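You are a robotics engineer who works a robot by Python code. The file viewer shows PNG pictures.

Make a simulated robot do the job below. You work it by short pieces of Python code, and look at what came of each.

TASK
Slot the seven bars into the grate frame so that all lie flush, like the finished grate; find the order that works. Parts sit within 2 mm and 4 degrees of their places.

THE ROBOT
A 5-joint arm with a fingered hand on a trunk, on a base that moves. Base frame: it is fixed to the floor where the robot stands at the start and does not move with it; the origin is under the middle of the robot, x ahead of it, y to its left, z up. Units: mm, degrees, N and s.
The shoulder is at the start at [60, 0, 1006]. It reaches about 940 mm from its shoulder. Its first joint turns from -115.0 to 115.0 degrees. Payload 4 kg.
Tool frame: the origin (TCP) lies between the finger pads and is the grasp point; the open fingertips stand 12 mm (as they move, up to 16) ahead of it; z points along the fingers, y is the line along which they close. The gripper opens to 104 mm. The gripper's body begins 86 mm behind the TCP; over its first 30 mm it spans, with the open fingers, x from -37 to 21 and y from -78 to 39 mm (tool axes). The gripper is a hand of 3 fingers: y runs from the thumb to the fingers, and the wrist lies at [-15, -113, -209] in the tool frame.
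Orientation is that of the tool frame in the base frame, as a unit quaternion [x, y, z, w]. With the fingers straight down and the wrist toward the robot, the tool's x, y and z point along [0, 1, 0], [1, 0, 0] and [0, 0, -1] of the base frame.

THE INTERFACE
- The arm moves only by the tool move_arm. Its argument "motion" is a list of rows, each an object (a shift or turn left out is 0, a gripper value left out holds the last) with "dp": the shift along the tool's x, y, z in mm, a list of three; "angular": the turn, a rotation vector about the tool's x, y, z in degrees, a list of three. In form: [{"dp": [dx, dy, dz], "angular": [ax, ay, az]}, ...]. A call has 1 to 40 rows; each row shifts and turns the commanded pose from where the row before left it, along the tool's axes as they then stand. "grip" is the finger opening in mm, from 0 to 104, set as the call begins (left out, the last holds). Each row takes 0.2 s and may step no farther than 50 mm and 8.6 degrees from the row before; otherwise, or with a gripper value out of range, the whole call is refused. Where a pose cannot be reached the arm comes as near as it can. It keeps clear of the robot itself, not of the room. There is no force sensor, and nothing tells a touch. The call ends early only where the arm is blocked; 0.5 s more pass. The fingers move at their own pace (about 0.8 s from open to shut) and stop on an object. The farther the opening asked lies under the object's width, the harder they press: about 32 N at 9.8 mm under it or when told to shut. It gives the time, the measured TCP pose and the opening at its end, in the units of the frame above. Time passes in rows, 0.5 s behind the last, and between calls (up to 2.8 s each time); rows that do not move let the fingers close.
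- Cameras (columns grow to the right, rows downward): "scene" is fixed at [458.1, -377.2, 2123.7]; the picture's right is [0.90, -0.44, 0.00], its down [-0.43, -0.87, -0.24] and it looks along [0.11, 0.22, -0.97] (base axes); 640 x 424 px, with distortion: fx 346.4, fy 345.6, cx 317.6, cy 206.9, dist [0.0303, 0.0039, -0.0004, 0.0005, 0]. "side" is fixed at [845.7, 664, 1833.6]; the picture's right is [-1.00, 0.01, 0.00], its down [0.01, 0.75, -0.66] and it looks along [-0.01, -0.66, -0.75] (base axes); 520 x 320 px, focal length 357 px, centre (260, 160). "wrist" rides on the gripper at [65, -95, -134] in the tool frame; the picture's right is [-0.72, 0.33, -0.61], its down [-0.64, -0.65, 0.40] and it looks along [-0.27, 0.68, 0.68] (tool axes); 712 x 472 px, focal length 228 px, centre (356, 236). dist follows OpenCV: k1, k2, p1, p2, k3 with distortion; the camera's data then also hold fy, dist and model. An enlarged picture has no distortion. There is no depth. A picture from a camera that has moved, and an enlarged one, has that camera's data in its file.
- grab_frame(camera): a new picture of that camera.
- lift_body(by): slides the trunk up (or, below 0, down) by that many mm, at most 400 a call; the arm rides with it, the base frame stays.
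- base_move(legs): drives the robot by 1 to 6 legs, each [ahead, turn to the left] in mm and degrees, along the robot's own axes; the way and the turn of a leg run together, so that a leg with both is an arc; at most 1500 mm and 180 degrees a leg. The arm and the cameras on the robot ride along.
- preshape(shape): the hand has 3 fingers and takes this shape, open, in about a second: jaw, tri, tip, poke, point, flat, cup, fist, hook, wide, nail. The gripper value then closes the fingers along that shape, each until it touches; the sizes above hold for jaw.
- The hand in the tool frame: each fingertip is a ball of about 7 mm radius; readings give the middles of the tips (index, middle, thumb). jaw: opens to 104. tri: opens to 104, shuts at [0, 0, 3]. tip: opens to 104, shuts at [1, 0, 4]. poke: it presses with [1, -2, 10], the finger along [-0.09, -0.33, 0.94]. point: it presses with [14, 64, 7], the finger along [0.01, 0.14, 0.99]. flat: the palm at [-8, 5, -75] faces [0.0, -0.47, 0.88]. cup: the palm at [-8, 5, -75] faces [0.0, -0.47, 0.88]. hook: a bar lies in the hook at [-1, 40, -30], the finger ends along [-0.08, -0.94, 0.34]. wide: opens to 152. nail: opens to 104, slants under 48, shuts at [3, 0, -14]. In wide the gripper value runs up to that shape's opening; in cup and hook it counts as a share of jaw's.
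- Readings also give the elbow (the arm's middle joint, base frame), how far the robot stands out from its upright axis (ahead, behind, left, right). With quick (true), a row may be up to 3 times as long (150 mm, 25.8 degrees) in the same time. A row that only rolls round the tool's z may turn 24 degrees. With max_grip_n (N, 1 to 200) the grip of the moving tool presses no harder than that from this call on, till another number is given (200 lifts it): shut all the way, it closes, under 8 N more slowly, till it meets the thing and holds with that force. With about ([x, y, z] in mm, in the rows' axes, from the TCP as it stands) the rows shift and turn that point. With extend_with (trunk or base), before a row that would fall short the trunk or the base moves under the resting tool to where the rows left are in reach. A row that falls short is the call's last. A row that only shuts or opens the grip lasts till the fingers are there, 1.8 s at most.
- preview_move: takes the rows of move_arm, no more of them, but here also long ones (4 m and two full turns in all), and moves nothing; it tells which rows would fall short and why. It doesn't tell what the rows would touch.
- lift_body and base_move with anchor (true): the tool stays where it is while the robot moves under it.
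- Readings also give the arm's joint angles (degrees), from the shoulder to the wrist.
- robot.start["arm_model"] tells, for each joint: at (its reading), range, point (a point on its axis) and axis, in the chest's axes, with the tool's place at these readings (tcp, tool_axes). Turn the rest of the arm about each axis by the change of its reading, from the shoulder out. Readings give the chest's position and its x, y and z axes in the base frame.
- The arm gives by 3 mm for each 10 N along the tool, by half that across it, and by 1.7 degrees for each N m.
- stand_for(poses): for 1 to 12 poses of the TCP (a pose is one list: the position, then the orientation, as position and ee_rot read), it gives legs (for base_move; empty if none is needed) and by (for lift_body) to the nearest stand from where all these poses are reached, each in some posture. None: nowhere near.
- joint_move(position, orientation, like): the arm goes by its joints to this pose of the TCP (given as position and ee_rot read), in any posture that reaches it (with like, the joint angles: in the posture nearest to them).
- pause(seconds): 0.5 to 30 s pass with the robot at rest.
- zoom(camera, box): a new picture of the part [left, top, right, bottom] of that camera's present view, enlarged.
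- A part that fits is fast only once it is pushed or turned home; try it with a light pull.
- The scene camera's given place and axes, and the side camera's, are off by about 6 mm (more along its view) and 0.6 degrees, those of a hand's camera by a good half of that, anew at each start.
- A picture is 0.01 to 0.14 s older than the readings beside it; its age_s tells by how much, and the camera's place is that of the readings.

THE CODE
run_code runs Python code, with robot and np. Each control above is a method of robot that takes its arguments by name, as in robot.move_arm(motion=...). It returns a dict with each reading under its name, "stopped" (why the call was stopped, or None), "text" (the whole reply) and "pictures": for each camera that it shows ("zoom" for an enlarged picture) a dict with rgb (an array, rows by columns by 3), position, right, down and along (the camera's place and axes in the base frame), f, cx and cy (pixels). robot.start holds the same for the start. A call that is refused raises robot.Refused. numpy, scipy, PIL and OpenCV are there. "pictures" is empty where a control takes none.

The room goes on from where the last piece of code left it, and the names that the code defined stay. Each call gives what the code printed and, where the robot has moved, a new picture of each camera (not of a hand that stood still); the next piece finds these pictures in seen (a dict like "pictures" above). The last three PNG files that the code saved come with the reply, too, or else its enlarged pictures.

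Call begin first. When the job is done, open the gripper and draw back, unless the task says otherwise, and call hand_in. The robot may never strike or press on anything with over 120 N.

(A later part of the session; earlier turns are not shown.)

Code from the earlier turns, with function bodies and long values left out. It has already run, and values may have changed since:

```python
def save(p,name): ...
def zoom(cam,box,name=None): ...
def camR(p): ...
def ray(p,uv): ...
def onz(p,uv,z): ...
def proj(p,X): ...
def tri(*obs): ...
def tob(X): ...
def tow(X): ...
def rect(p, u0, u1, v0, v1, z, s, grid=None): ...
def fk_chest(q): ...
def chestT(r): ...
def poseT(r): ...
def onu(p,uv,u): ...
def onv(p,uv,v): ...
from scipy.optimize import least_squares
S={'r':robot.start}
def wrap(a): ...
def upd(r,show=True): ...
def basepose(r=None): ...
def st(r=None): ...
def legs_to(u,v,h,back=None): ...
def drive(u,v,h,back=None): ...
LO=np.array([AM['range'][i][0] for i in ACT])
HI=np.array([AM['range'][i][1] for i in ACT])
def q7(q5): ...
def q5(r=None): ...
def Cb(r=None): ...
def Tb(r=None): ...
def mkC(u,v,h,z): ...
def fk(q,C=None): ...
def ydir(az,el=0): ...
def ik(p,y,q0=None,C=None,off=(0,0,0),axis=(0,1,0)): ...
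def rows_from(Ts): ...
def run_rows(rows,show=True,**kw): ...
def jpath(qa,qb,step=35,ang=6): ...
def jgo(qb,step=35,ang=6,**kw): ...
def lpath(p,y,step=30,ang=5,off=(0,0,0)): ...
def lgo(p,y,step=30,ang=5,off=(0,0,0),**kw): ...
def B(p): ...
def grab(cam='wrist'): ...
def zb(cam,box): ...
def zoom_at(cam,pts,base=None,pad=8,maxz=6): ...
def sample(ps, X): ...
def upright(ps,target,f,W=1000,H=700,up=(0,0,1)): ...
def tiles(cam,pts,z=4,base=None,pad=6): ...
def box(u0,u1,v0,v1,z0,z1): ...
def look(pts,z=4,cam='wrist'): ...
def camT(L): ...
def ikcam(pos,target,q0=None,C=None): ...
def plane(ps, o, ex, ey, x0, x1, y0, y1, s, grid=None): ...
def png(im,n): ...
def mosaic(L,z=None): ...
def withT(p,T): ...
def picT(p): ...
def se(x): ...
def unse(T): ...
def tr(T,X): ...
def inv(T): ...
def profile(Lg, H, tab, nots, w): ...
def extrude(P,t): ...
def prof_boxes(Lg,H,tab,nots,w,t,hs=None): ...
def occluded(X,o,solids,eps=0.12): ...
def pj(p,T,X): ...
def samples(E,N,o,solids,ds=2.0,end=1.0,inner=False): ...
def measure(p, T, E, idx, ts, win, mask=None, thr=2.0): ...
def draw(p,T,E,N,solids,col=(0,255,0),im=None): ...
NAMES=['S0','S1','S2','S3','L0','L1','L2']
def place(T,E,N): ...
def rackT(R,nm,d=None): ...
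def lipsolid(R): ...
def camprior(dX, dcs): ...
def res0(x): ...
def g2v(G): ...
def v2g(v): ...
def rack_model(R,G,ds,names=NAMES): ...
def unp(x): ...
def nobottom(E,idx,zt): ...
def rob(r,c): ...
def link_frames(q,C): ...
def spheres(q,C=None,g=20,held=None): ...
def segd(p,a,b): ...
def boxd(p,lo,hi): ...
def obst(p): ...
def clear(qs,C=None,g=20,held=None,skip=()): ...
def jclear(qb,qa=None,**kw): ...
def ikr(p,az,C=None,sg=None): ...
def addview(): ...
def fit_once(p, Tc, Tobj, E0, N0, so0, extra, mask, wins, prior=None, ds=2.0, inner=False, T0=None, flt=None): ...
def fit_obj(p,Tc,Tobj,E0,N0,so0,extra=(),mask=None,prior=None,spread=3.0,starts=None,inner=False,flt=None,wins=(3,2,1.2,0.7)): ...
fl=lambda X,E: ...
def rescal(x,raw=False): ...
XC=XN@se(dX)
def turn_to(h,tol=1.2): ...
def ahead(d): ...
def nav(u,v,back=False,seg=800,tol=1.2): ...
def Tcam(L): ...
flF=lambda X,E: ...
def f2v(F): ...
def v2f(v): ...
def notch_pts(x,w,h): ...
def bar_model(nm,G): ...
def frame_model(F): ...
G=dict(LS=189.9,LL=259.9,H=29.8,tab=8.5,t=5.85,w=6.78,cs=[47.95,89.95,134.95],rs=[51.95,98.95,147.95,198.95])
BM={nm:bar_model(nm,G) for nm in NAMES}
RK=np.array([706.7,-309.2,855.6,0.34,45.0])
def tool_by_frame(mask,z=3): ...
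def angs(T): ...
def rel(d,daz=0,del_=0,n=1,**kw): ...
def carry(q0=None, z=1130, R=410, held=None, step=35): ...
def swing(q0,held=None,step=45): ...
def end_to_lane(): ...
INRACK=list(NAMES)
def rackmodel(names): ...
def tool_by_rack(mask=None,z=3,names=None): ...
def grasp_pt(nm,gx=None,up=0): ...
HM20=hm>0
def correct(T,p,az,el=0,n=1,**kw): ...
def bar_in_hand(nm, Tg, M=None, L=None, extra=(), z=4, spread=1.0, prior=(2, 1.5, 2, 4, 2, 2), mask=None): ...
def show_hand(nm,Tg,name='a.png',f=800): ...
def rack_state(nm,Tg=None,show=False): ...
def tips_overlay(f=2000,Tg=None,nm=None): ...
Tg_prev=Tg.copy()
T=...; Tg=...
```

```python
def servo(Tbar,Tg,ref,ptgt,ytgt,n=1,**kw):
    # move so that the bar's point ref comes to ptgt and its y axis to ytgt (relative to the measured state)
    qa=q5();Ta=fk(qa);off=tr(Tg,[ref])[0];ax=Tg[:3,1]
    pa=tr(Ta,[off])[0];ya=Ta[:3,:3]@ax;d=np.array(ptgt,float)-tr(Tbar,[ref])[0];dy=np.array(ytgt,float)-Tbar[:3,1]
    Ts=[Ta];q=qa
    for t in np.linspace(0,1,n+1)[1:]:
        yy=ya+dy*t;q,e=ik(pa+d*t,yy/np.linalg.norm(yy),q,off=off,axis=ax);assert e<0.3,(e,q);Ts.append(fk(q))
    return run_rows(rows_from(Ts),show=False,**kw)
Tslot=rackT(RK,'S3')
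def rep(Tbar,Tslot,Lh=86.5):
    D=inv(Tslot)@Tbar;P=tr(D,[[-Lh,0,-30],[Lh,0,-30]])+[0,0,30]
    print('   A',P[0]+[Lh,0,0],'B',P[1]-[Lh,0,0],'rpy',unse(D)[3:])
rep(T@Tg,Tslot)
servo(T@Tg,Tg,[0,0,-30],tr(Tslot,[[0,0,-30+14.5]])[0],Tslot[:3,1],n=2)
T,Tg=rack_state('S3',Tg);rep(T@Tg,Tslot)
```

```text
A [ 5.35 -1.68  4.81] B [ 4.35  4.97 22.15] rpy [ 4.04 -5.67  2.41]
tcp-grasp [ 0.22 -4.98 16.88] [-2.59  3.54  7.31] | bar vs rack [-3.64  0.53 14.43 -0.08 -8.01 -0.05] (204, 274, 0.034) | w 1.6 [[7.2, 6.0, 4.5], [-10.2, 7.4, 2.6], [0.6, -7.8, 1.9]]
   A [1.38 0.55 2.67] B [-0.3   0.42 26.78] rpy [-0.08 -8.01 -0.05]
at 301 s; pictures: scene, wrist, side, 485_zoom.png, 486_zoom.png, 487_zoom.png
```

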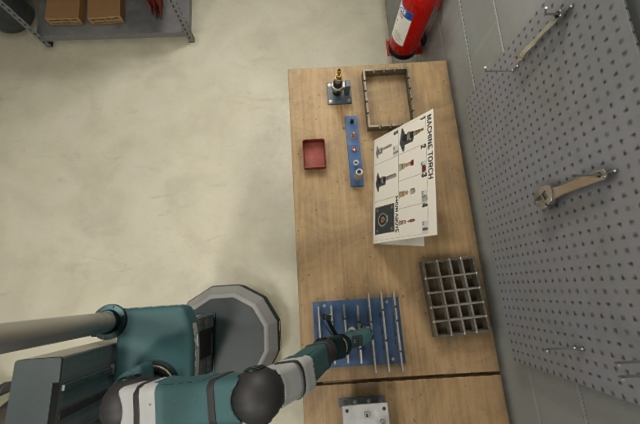

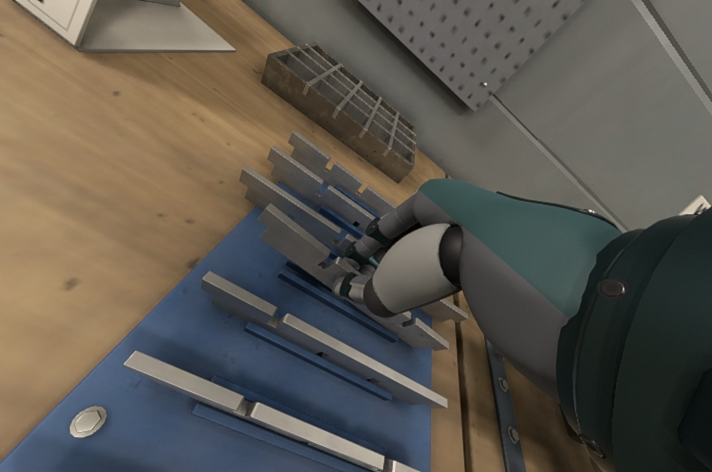

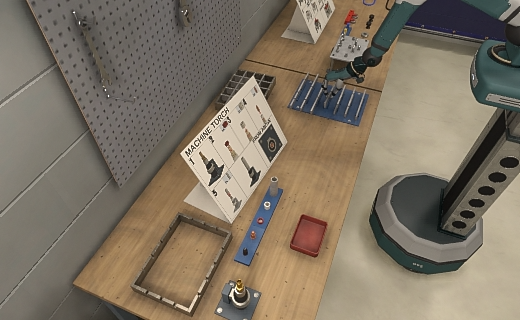

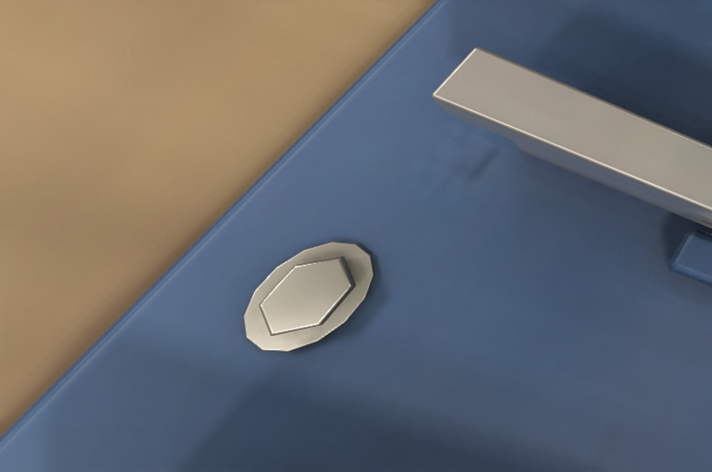

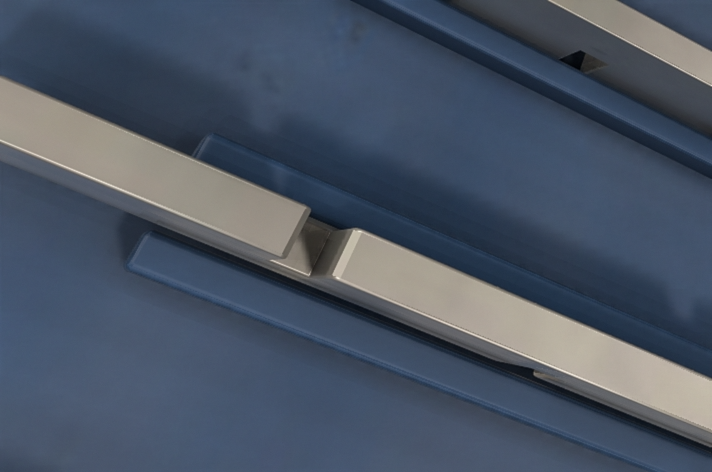

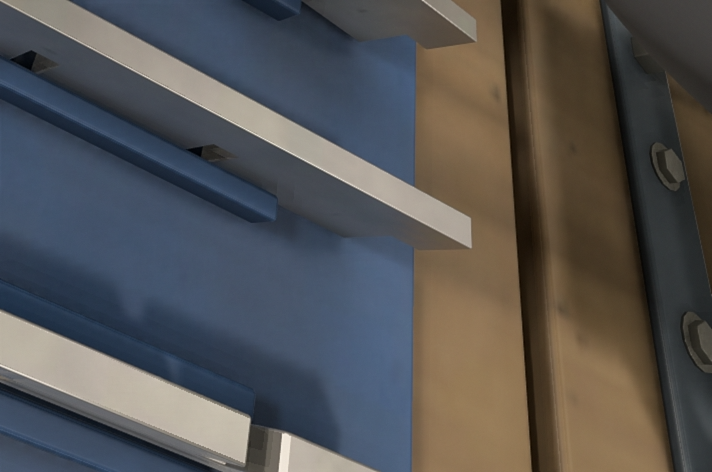

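```python
rel([0.4,0,-8],n=3);T,Tg=rack_state('S3',Tg@se([0,0,1,0,3,0]));rep(T@Tg,Tslot)
rel([0,0,-8],n=3);T,Tg=rack_state('S3',Tg@se([0,0,1,0,4,0]));rep(T@Tg,Tslot)
png(S['L']['ps'][0]['rgb'],'a.png')
```

```text
tcp-grasp [ 0.32 -5.66 10.79] [-2.56  3.54  7.24] | bar vs rack [-4.01  0.49  9.14 -0.3  -6.12  0.17] (211, 287, 0.039) | w 1.6 [[7.2, 6.0, 4.5], [-10.2, 7.4, 2.6], [0.6, -7.8, 1.9]]
   A [-0.32  0.05  0.09] B [-1.31  0.63 18.53] rpy [-0.3  -6.12  0.17]
tcp-grasp [ 1.17 -6.16  1.17] [-2.53  3.51  7.15] | bar vs rack [-3.8  -0.3   1.2  -0.37 -0.75 -0.37] (180, 257, 0.032) | w 1.3 [[7.2, 6.0, 4.5], [-10.8, 7.5, 3.4], [0.6, -7.8, 1.9]]
   A [-3.4   0.07  0.07] B [-3.42 -1.05  2.33] rpy [-0.37 -0.75 -0.37]
at 303 s; pictures: scene, wrist, side, a.png
```

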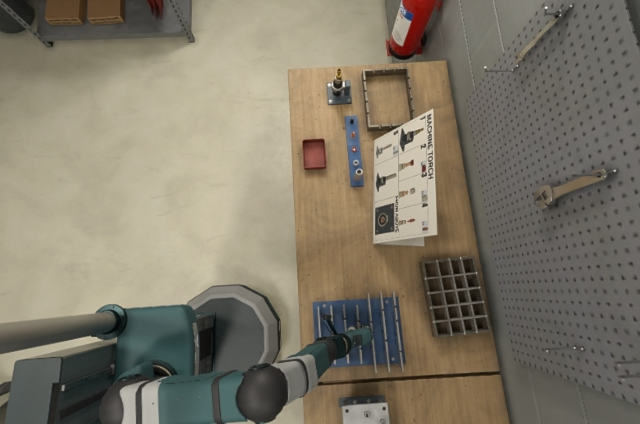

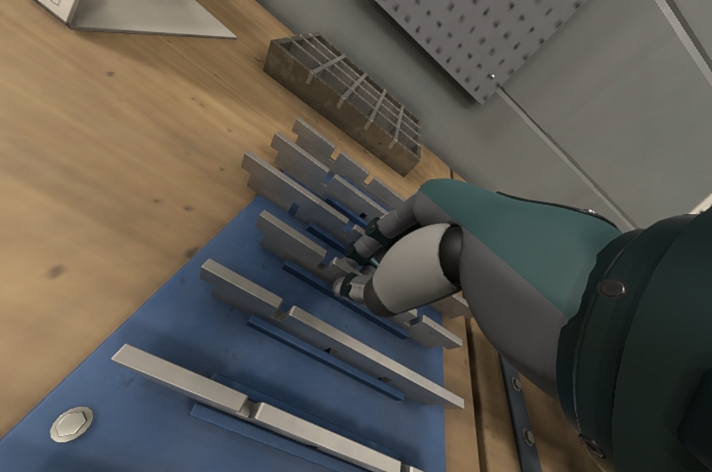

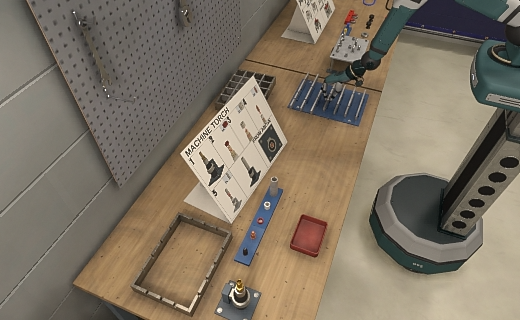

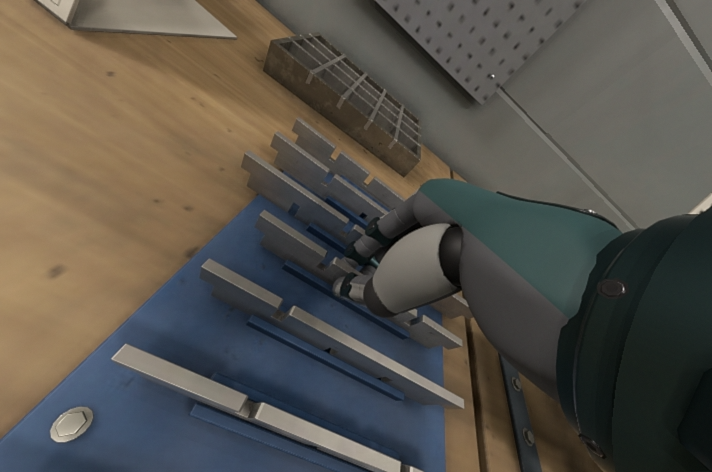

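```python
def com(nm):
    Bx=BM[nm][2];a=(Bx[:,1,0]-Bx[:,0,0])*(Bx[:,1,2]-Bx[:,0,2]);return (Bx.mean(1)*a[:,None]).sum(0)/a.sum()
print({n:com(n) for n in NAMES})
rel([0,0,-1.2])
r=upd(robot.move_arm(motion=[{}],grip=18),False);T,Tg=rack_state('S3',Tg);Tbar=T@Tg;rep(Tbar,Tslot)
D=unse(inv(Tslot)@Tbar)
p=tr(Tslot,[[D[0]+com('S3')[0]-1.0,0,-9]])[0];print(p)
correct(T,p+[0,0,3],0.34,4,n=3);T,Tg=rack_state('S3',inv(fk(q5()))@Tbar);print(T[:3,3]-p)
correct(T,p,0.34,4,n=1);T,Tg=rack_state('S3',inv(T)@Tbar);print(T[:3,3]-p);rep(T@Tg,Tslot)
png(S['L']['ps'][0]['rgb'],'a.png')
```

```text
{'S0': array([  0.24,   0.  , -14.09]), 'S1': array([  0.24,   0.  , -14.68]), 'S2': array([  0.24,   0.  , -14.38]), 'S3': array([  0.24,   0.  , -14.97]), 'L0': array([  0.31,   0.  , -14.42]), 'L1': array([  0.31,   0.  , -14.63]), 'L2': array([  0.31,   0.  , -14.85])}
tcp-grasp [ 0.82 -5.07 -0.64] [-2.55  3.53  7.27] | bar vs rack [-2.89 -0.68  0.21 -0.3  -0.13 -0.02] (170, 250, 0.04) | w 19.1 [[5.1, 15.5, 3.7], [-10.4, 15.8, 3.5], [0.5, -17.3, 2.6]]
   A [-2.82 -0.8   0.02] B [-2.82 -0.87  0.4 ] rpy [-0.3  -0.13 -0.02]
[ 706.72 -312.85  846.6 ]
tcp-grasp [ -0.1  -23.05   3.25] [0.3  3.9  3.74] | bar vs rack [-2.95 -0.86 -0.02 -0.11 -0.07 -0.08] (169, 250, 0.062) | w 19.1 [[5.1, 15.5, 3.7], [-10.4, 15.8, 3.5], [0.5, -17.3, 2.6]]
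[-0.23 -0.4   3.25]
tcp-grasp [ -0.24 -23.03  -0.25] [0.29 3.84 3.73] | bar vs rack [-2.94 -0.85 -0.01 -0.09 -0.07 -0.08] (168, 249, 0.062) | w 19.1 [[5.1, 15.5, 3.7], [-10.4, 15.8, 3.5], [0.5, -17.3, 2.6]]
[-0.37 -0.38 -0.25]
   A [-2.91 -0.77 -0.11] B [-2.91 -1.02  0.1 ] rpy [-0.09 -0.07 -0.08]
at 307 s; pictures: scene, wrist, side, a.png
```

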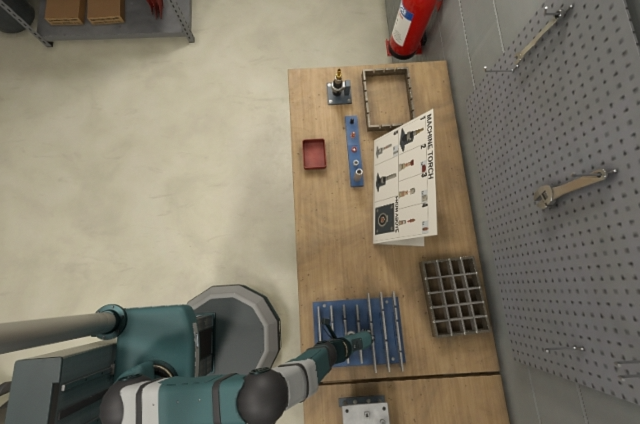

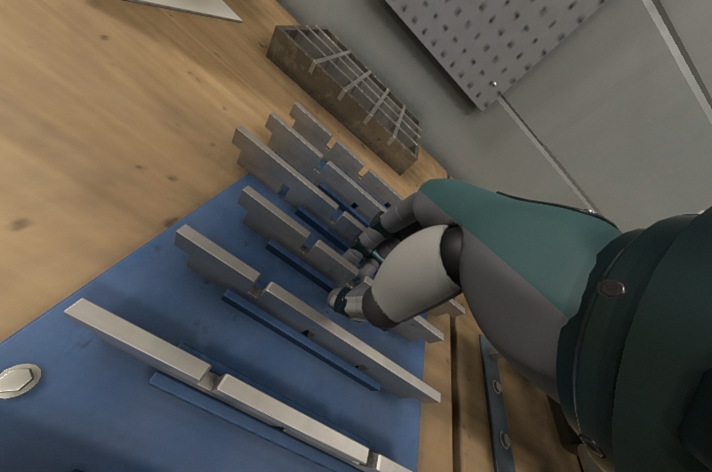

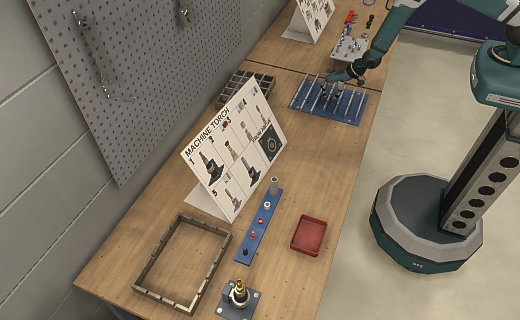

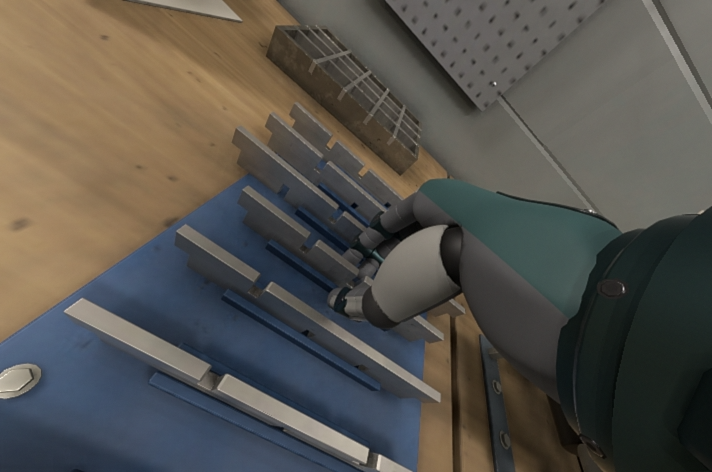

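```python
r=upd(robot.move_arm(motion=[{},{},{},{},{}],grip=0),False);T,Tg=rack_state('S3',Tg);rep(T@Tg,Tslot);Tg_prev=Tg.copy()
rel([0,0,5],n=2);T,Tg=rack_state('S3',Tg);rep(T@Tg,Tslot);print('in hand change',unse(inv(Tg_prev)@Tg))
if (T@Tg)[2,3]>RK[2]+2:
    rel([0,0,9],n=2);T,Tg=rack_state('S3',Tg);rep(T@Tg,Tslot);print('in hand change',unse(inv(Tg_prev)@Tg))
    for s_ in (5,15):
        r=upd(robot.pause(seconds=s_),False);T,Tg=rack_state('S3',Tg);rep(T@Tg,Tslot);print(r['clock'],'in hand change',unse(inv(Tg_prev)@Tg))
show_hand('S3',Tg,f=1100)
```

```text
tcp-grasp [ -0.36 -23.14  -0.15] [0.25 3.92 3.77] | bar vs rack [-2.77  0.63 -0.09  0.19  0.02 -0.01] (164, 244, 0.062) | w 0.8 [[5.5, 6.9, 3.3], [-8.5, 7.0, 3.9], [0.5, -7.4, 2.2]]
   A [-2.78  0.75 -0.05] B [-2.78  0.71 -0.12] rpy [ 0.19  0.02 -0.01]
tcp-grasp [  0.28 -22.37   4.56] [0.29 3.91 3.79] | bar vs rack [-1.74 -0.    4.6   0.94  1.17  0.38] (176, 253, 0.061) | w 0.7 [[5.5, 5.8, 3.9], [-8.5, 7.0, 3.9], [0.2, -8.0, 2.2]]
   A [-2.34 -0.11  6.37] B [-2.38  1.08  2.85] rpy [0.94 1.17 0.38]
in hand change [ 0.26  0.01 -0.03  0.74  1.16  0.34]
tcp-grasp [ -0.05 -21.88  14.37] [0.34 3.87 3.78] | bar vs rack [-1.36  0.18 14.27  1.41  1.03  1.  ] (218, 299, 0.06) | w 0.7 [[5.5, 5.8, 3.9], [-8.5, 7.0, 3.9], [0.2, -8.0, 2.2]]
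   A [-1.88 -0.62 15.81] B [-1.93  2.45 12.75] rpy [1.41 1.03 1.  ]
in hand change [ 0.15 -0.13 -0.17  1.17  1.02  0.92]
tcp-grasp [  0.41 -22.08  14.29] [0.33 3.86 3.78] | bar vs rack [-1.81  0.55 14.14  1.58 -0.45 -0.65] (224, 306, 0.051) | w 0.0 [[5.5, 5.8, 3.9], [-10.2, 6.0, 3.5], [0.2, -8.0, 2.2]]
   A [-1.57  2.36 13.49] B [-1.58  0.39 14.81] rpy [ 1.58 -0.45 -0.65]
315.7 in hand change [-0.1   0.7  -0.22  1.34 -0.46 -0.72]
tcp-grasp [  0.41 -22.06  14.29] [0.33 3.87 3.78] | bar vs rack [-2.5   1.19 13.74  0.28 -0.7  -0.04] (227, 308, 0.048) | w 0.0 [[5.7, 4.5, 3.6], [-12.3, 5.4, 3.1], [0.6, -9.0, 1.8]]
   A [-2.13  1.4  12.69] B [-2.14  1.27 14.8 ] rpy [ 0.28 -0.7  -0.04]
330.7 in hand change [-0.8   1.34 -0.62  0.04 -0.71 -0.11]
at 331 s; pictures: scene, wrist, side, a.png
```

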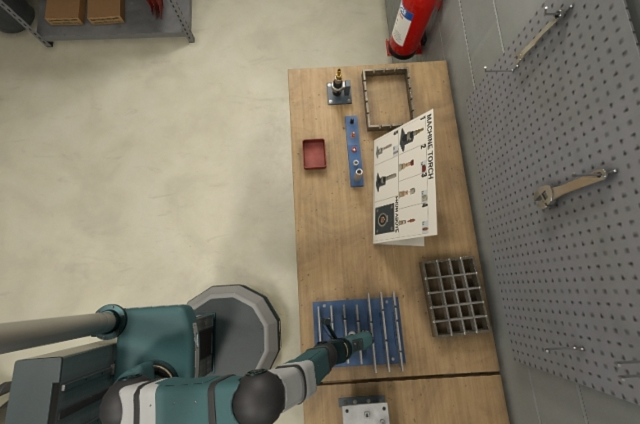

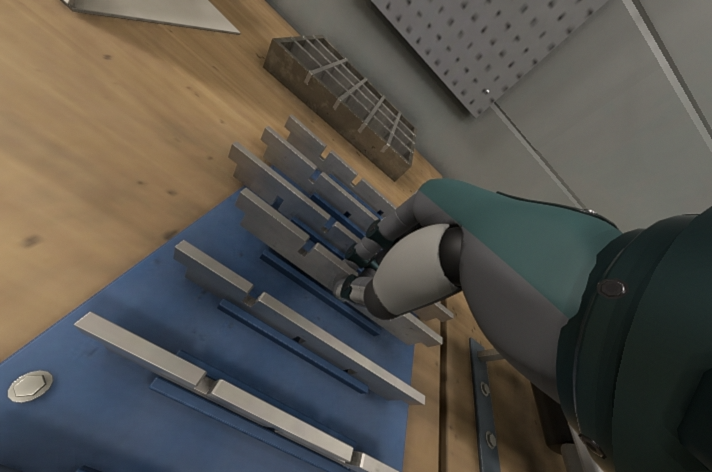

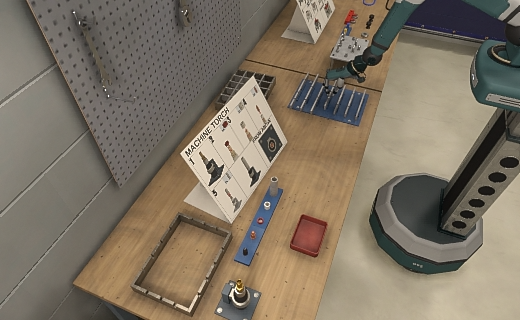

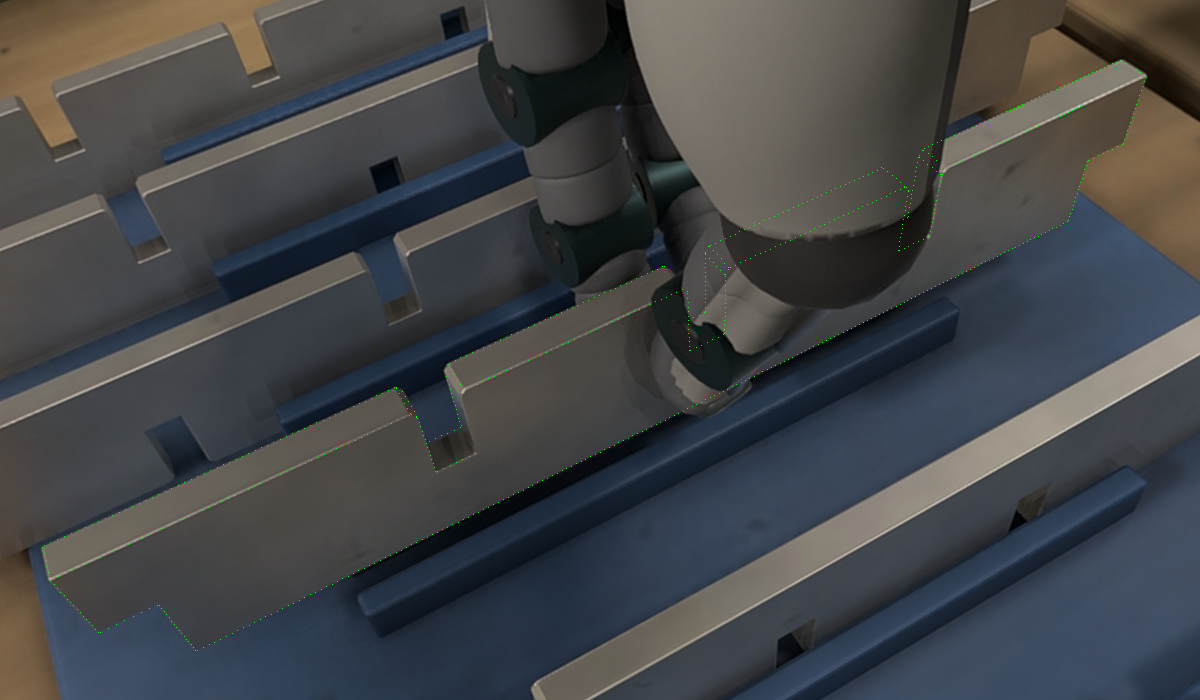

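```python
for s_ in (10,10,10):
    r=upd(robot.pause(seconds=s_),False);T,Tg=rack_state('S3',Tg);rep(T@Tg,Tslot);print(r['clock'],'in hand change',unse(inv(Tg_prev)@Tg))
png(tips_overlay(),'a.png')
```

```text
tcp-grasp [  0.41 -21.99  14.28] [0.32 3.88 3.79] | bar vs rack [-2.11  2.16 12.23  3.27 -0.81  0.4 ] (44, 62, 0.065) | w 0.0 [[6.6, 2.6, 2.8], [-13.8, 5.5, 2.4], [-3.0, -9.8, 3.4]]
   A [-1.68  3.3  11.04] B [-1.7   4.45 13.53] rpy [ 3.27 -0.81  0.4 ]
340.7 in hand change [-0.48  2.31 -2.12  3.04 -0.82  0.33]
tcp-grasp [  0.43 -22.05  14.31] [0.32 3.87 3.78] | bar vs rack [-2.54  2.61 13.52 -2.6   0.08  1.91] (230, 304, 0.034) | w 0.0 [[6.3, 3.9, 4.2], [-10.2, 4.5, 3.0], [-0.5, -9.4, 2.9]]
   A [-2.51 -1.63 13.73] B [-2.61  4.13 13.36] rpy [-2.6   0.08  1.91]
350.7 in hand change [-0.85  2.77 -0.87 -2.83  0.08  1.84]
tcp-grasp [  0.41 -22.08  14.29] [0.32 3.87 3.78] | bar vs rack [-2.44  3.09 12.2   0.87 -0.93  0.63] (89, 132, 0.035) | w 0.0 [[6.3, 5.9, 3.2], [-9.9, 5.3, 4.0], [0.3, -8.2, 1.9]]
   A [-1.94  2.61 10.79] B [-1.97  4.48 13.62] rpy [ 0.87 -0.93  0.63]
360.7 in hand change [-0.72  3.23 -2.17  0.63 -0.94  0.56]
at 361 s; pictures: scene, wrist, side, a.png
```

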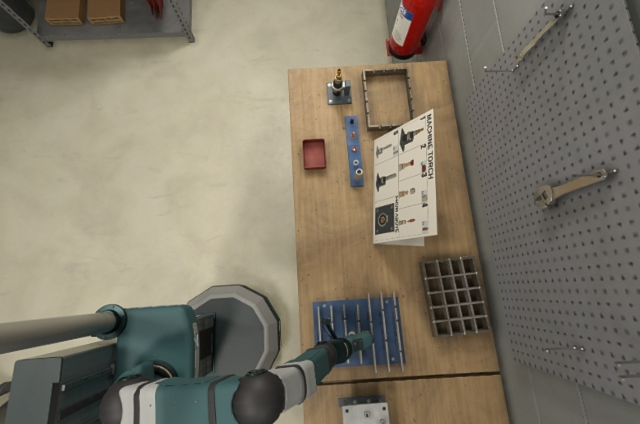

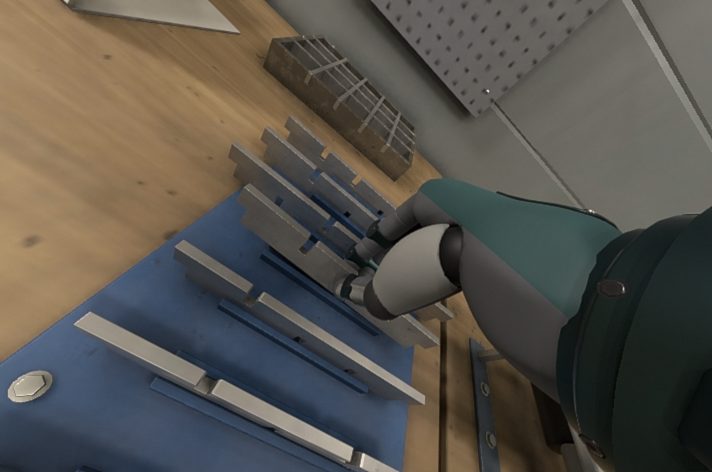

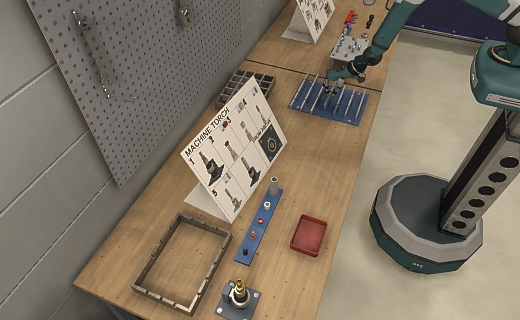

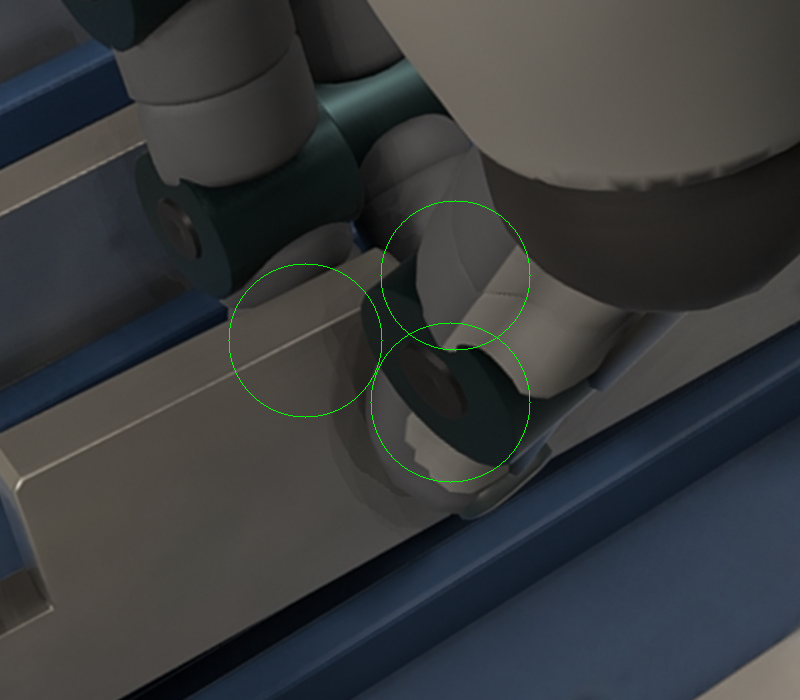

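```python
rng=np.random.default_rng(0)
def bar_in_hand(nm,Tg,M=None,L=None,extra=(),z=4,spread=1.0,prior=(3,2.5,3,5,3,3),mask=None,ns=14):
    E,N,Bx=BM[nm];mask=HM20 if mask is None else mask
    if L is None:
        Lg=G['LS'] if nm[0]=='S' else G['LL']
        L=look(tr(Tb()@Tg,box(-Lg/2-4,Lg/2+4,-6,6,-34,4)),z);M=mosaic(L);S['L']=L;S['M']=M
    best=None;c0=se([0,0,-12,0,0,0])
    for rnd in range(4):
        k=spread*(1+0.6*rnd);base=Tg if best is None or rnd%2==0 else best[0]
        starts=[np.zeros(6)]+[unse(c0@se(rng.normal(size=6)*k*np.array([.8,1,1,2,1.2,1.]))@inv(c0)) for i in range(ns)]
        r=fit_obj(M,XC,base,E,N,[(np.eye(4),Bx)],extra=extra,mask=mask,starts=starts,prior=prior,inner=True,wins=(2.2,1.5,1.0,0.6))
        if best is None or r[1]>best[1]: best=r
        Ee,Nn=place(best[0],E,N);idx,ts,sil=samples(Ee,Nn,XC[:3,3],[(best[0],Bx)]+list(extra),ds=1.2,end=1.4,inner=True)
        q,_=pj(M,XC,Ee[idx,0]+(Ee[idx,1]-Ee[idx,0])*ts[:,None]);q=np.clip(q/M['z'],0,[711,471]).astype(int);tot=np.where(sil,1,.3)[~mask[q[:,1],q[:,0]]].sum()
        if best[1]/tot>0.62: break
    T,scr,sg,n,med=best
    return T,(round(scr),round(scr/tot,2),round(med,3),np.round(sg,2).tolist())
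for i in range(6):
    Tg,inf=bar_in_hand('S3',Tg);print(S['r']['clock'],unse(inv(Tg_prev)@Tg),inf[:3],S['r']['fingertips'])
    r=upd(robot.pause(seconds=0.7),False)
Tg,inf=bar_in_hand('S3',Tg);print(S['r']['clock'],unse(inv(Tg_prev)@Tg),inf,S['r']['fingertips']);show_hand('S3',Tg,f=1100)
```

```text
360.7 [-0.61  0.41 -0.51  4.4  -2.5  -0.9 ] (231, np.float64(0.93), 0.036) [[6.3, 5.9, 3.2], [-9.9, 5.3, 4.0], [0.3, -8.2, 1.9]]
361.4 [-0.64  0.44 -0.49  4.38 -2.53 -0.73] (230, np.float64(0.92), 0.039) [[6.3, 5.9, 3.2], [-9.9, 5.3, 4.0], [0.3, -8.2, 1.9]]
362.1 [-0.64  0.43 -0.5   4.39 -2.53 -0.73] (231, np.float64(0.93), 0.037) [[6.3, 5.9, 3.2], [-9.9, 5.3, 4.0], [0.3, -8.2, 1.9]]
362.8 [-0.6   0.55 -0.47  4.16 -2.42  0.19] (228, np.float64(0.92), 0.041) [[6.1, 4.9, 4.0], [-9.3, 5.7, 3.7], [0.3, -8.2, 1.9]]
363.5 [-0.72  0.71 -0.41  3.66 -2.18  2.47] (225, np.float64(0.92), 0.038) [[6.1, 4.9, 4.0], [-7.4, 5.7, 3.3], [0.3, -8.2, 1.9]]
364.2 [-0.77  0.73 -0.39  3.63 -2.2   2.6 ] (222, np.float64(0.91), 0.036) [[6.1, 4.9, 4.0], [-8.9, 5.7, 3.4], [0.3, -8.2, 1.9]]
364.9 [-0.68  0.89 -0.38  2.61 -1.75  2.33] (226, np.float64(0.92), 0.033, [0.1, 0.22, 0.23, 0.25, 0.15, 0.12]) [[6.1, 4.9, 4.0], [-8.9, 5.7, 3.4], [0.3, -8.2, 1.9]]
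at 365 s; pictures: scene, wrist, side, a.png
```

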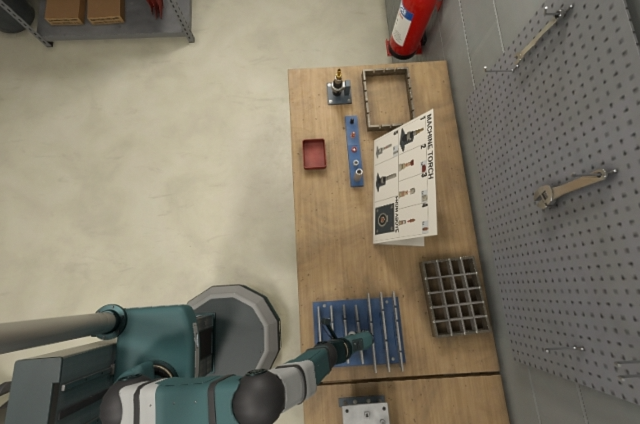

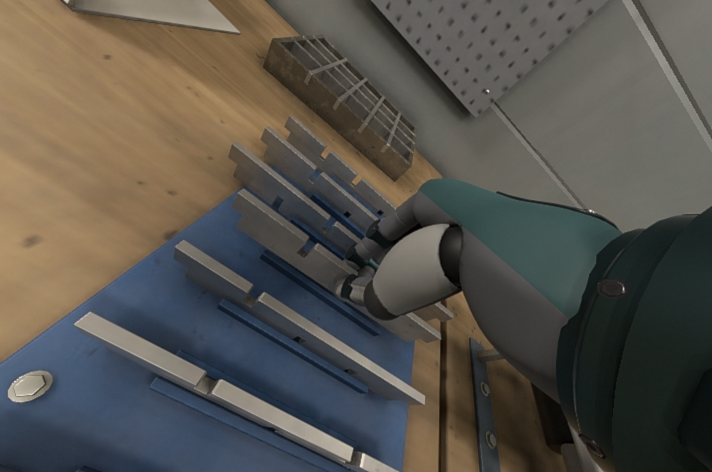

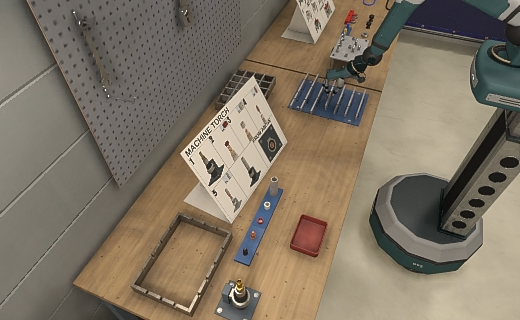

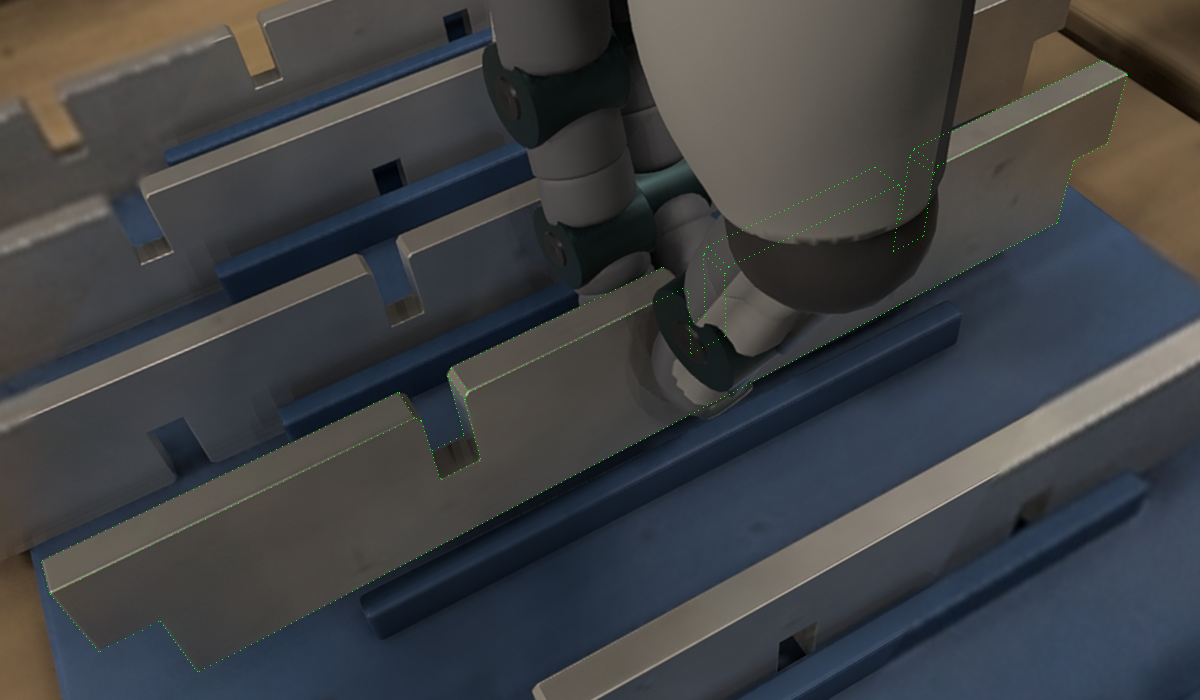

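```python
def watch(nm,Tg,ts,ref):
    for s_ in ts:
        upd(robot.pause(seconds=s_),False)
        Tg,inf=bar_in_hand(nm,Tg,ns=6);print(S['r']['clock'],unse(inv(ref)@Tg),float(inf[1]),S['r']['grip_width'],S['r']['fingertips'])
    return Tg
r=upd(robot.move_arm(motion=[{}],max_grip_n=16),False)
Tg=watch('S3',Tg,[0.5,1,1,2,2,3,3,4,4],Tg_prev);show_hand('S3',Tg,f=1100)
```

```text
366.0 [-0.81  2.23 -0.93 -1.12 -3.12  6.22] 0.93 2.1 [[7.7, 4.1, 3.7], [-11.6, 7.4, 2.4], [0.1, -9.2, 2.7]]
367.0 [-0.88  2.6  -1.05 -2.57 -2.8   5.16] 0.93 2.1 [[8.3, 5.2, 4.7], [-11.6, 7.4, 2.4], [0.1, -9.2, 2.7]]
368.0 [-0.87  2.59 -1.06 -2.56 -2.8   5.13] 0.93 2.1 [[8.3, 5.2, 4.7], [-11.6, 7.4, 2.4], [0.1, -9.2, 2.7]]
370.0 [-0.45  1.73 -1.05 -0.76 -1.23  1.64] 0.93 2.0 [[6.5, 4.9, 4.0], [-11.7, 6.6, 3.1], [0.1, -9.2, 2.7]]
372.0 [-0.45  1.71 -1.08 -0.74 -1.21  1.63] 0.93 2.0 [[6.5, 4.9, 4.0], [-11.7, 6.6, 3.1], [0.1, -9.2, 2.7]]
375.0 [-0.71  2.08 -1.18 -1.24 -1.23  2.81] 0.93 1.5 [[6.5, 4.9, 4.0], [-11.7, 6.6, 3.1], [0.1, -9.2, 2.7]]
378.0 [ 2.1   1.1   0.93  9.68 -1.54  1.15] 0.25 1.1 [[8.2, 6.6, 3.8], [-11.1, 5.8, 2.1], [4.0, -8.8, 3.4]]
382.0 [ 0.22  1.55 -1.66  0.62 -3.54  3.34] 0.92 1.4 [[7.4, 4.7, 3.7], [-9.9, 6.6, 3.3], [0.7, -10.2, 3.4]]
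386.0 [-0.19  1.62 -1.39  1.68 -3.66  5.26] 0.92 2.2 [[7.4, 4.7, 3.7], [-9.9, 6.6, 3.3], [1.7, -10.0, 1.9]]
at 386 s; pictures: scene, wrist, side, a.png
```

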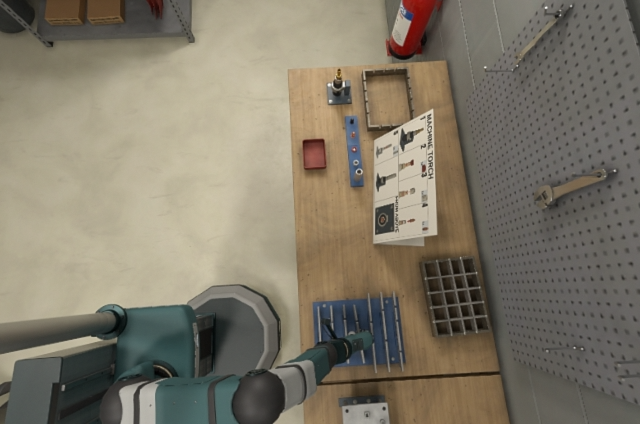

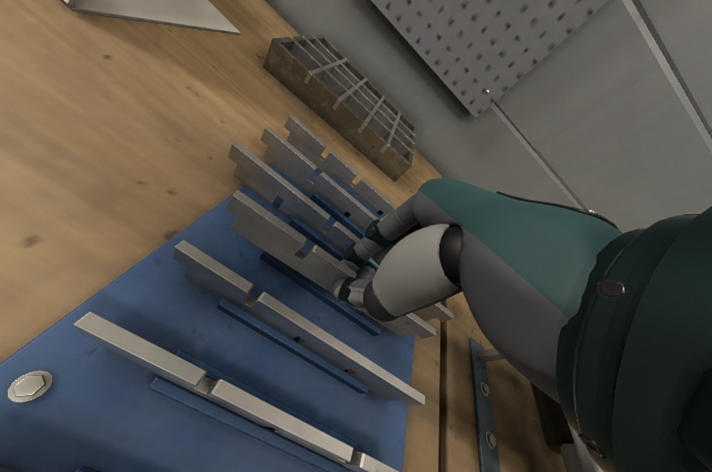

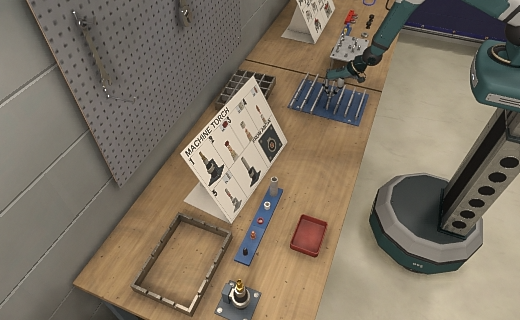

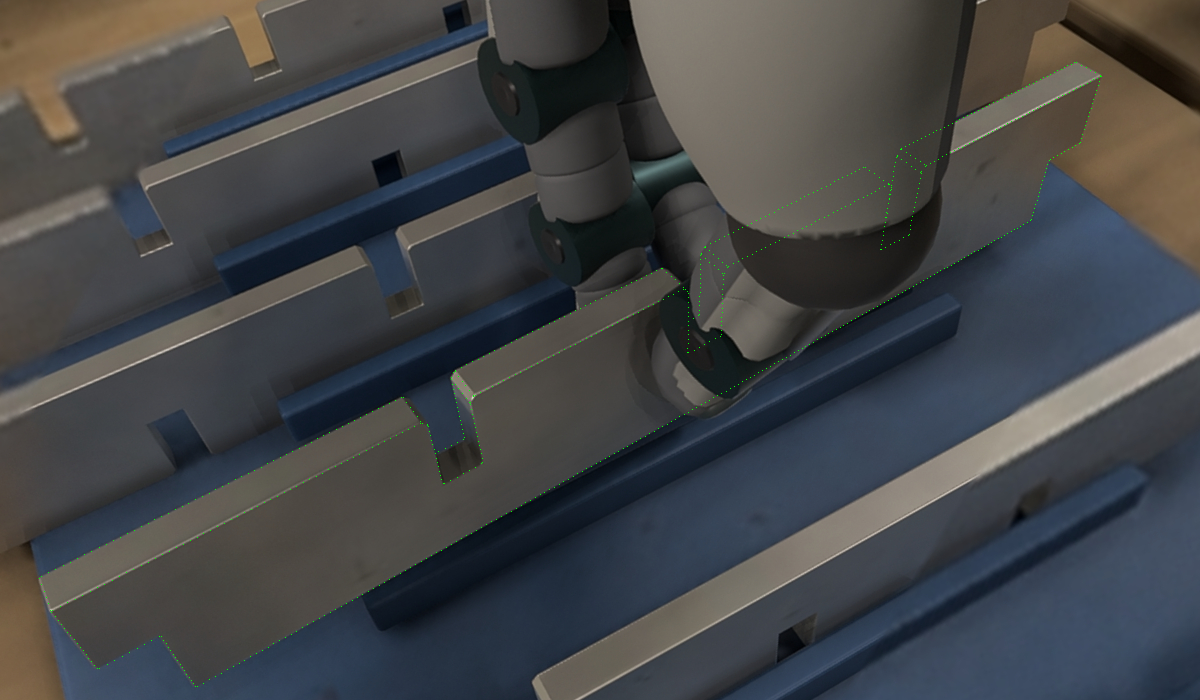

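```python
r=upd(robot.move_arm(motion=[{}],max_grip_n=8),False)
Tg=watch('S3',Tg,[0.5,1,1,2,2,3,3,4,4],Tg_prev);show_hand('S3',Tg,f=1100)
```

```text
387.1 [-0.98  1.63 -1.49  1.67 -3.39  3.4 ] 0.93 1.7 [[6.1, 6.1, 4.1], [-10.5, 6.1, 4.1], [-0.4, -10.7, 3.7]]
388.1 [-0.78  1.35 -2.14  1.06 -2.75  3.88] 0.92 1.0 [[6.1, 6.1, 4.1], [-9.4, 7.2, 3.8], [-0.4, -10.7, 3.7]]
389.1 [-0.77  1.34 -2.16  1.06 -2.72  3.87] 0.92 1.0 [[6.1, 6.1, 4.1], [-9.4, 7.2, 3.8], [-0.4, -10.7, 3.7]]
391.1 [-0.77  1.33 -2.16  1.06 -2.72  3.87] 0.92 1.0 [[6.1, 6.1, 4.1], [-9.4, 7.2, 3.8], [-0.4, -10.7, 3.7]]
393.1 [-0.77  1.34 -2.16  1.06 -2.72  3.87] 0.92 1.0 [[6.1, 6.1, 4.1], [-9.4, 7.2, 3.8], [-0.4, -10.7, 3.7]]
396.1 [-0.27  1.33 -2.24  1.19 -2.48  3.2 ] 0.92 0.9 [[7.3, 5.6, 3.7], [-9.4, 7.2, 3.8], [1.1, -10.2, 3.0]]
399.1 [-0.27  1.33 -2.24  1.17 -2.47  3.19] 0.92 0.9 [[7.3, 5.6, 3.7], [-9.4, 7.2, 3.8], [1.1, -10.2, 3.0]]
403.1 [-0.03  1.42 -2.    0.87 -0.95  1.47] 0.92 2.0 [[7.3, 5.6, 3.7], [-9.9, 6.6, 2.8], [1.1, -10.2, 3.0]]
407.1 [-0.27  1.09 -2.13  1.6  -2.3   2.54] 0.92 1.2 [[7.2, 6.5, 4.6], [-10.2, 7.9, 4.0], [1.1, -10.2, 3.0]]
at 407 s; pictures: scene, wrist, side, a.png
```

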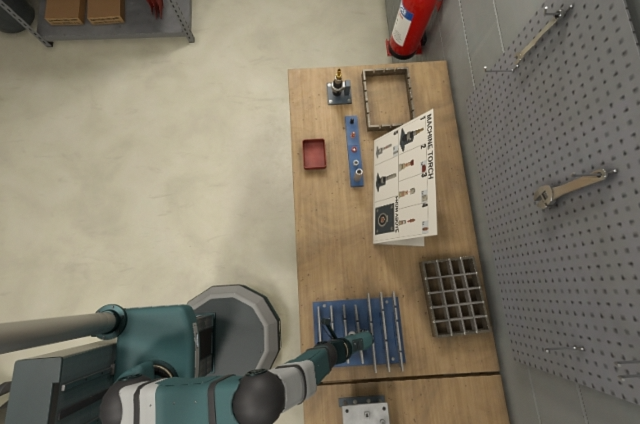

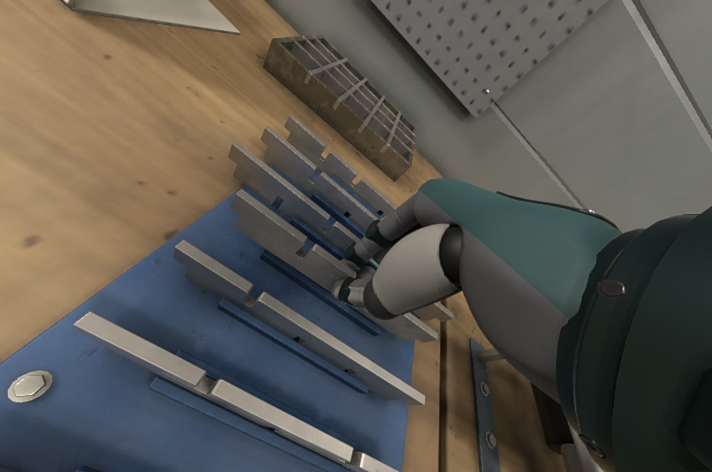

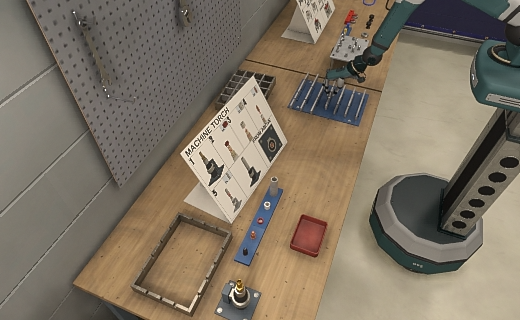

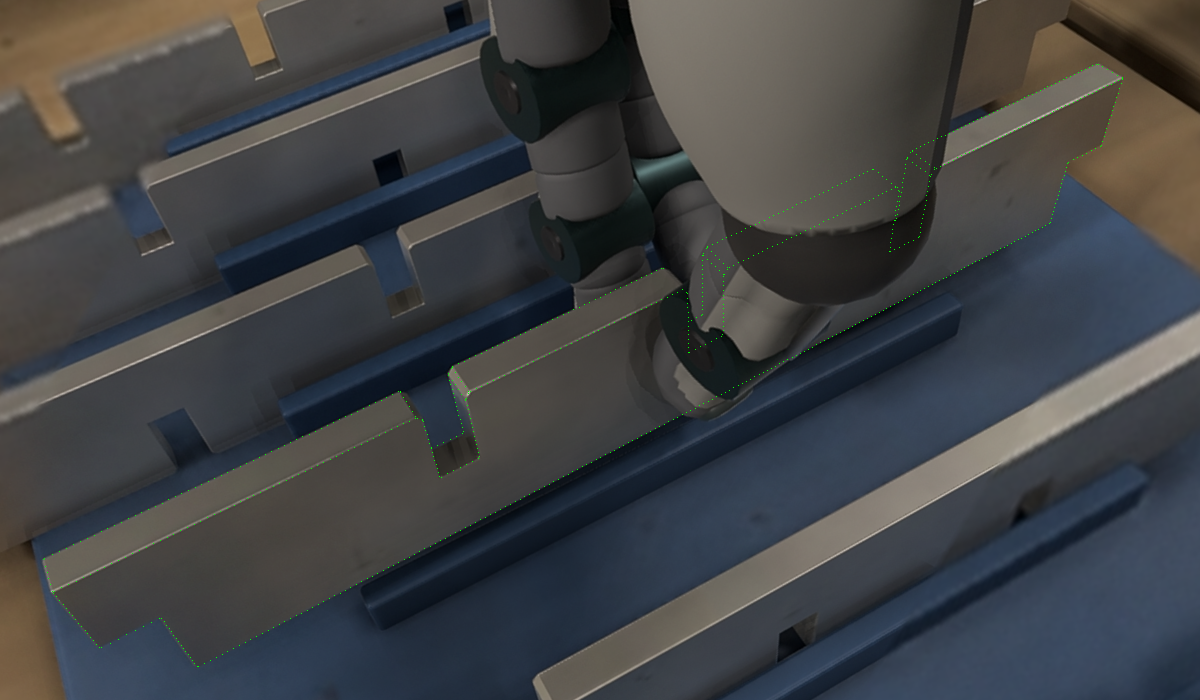

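```python
def carry(q0=None,z=1130,R=410,held=None,step=30,el=4):
    qa=q5();C=Cb();q0=qa[0] if q0 is None else q0
    def f(x):
        T=fk([q0,x[0],x[1],x[2],qa[4]],C);sh=tr(C,[[60,0,0]])[0]
        return [T[2,3]-z,np.linalg.norm(T[:2,3]-sh[:2])-R,300*(T[2,1]-np.sin(np.radians(el)))]
    x=least_squares(f,[5,135,0]).x;qb=np.r_[q0,x,qa[4]]
    assert (qb>LO).all() and (qb<HI).all(),qb
    c=jclear(qb,held=held);assert min(v[0] for v in c.values())>25,c
    return jgo(qb,step=step,show=False)
def chk(nm,tag=''):
    S['Tg'],inf=bar_in_hand(nm,S['Tg'],ns=10,spread=1.3);print(tag,S['r']['clock'],'hold',unse(inv(S['Tg0'])@S['Tg']),float(inf[1]),S['r']['grip_width']);return inf[1]
S['Tg']=Tg;S['Tg0']=Tg_prev;INRACK.remove('S3')
rel([0,0,70],n=5,max_grip_n=12);chk('S3','lifted')
carry(0,held=95);chk('S3','carry');st()
turn_to(92,2);chk('S3','turned');show_hand('S3',S['Tg'],f=1000)
```

```text
lifted 408.4 hold [-0.73  1.26 -1.72  1.33 -1.3   0.8 ] 0.9 2.1
carry 410.9 hold [-0.72  1.35 -1.69  1.02 -0.62  0.62] 0.91 2.1
t 410.9 stop None tcp [ 547.57 -358.66 1129.  ] yaz -4.09 yel 4.34 xel 3.79 grip 2.1 base [  78.22 -382.87    0.3 ] cz 1250.3 q [-0.1, -0.2, 143.6, -4.9, 5.7]
turned 415.0 hold [-1.04  0.85 -2.04  1.14 -1.27  1.37] 0.9 0.9
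at 415 s; pictures: scene, wrist, side, a.png
```

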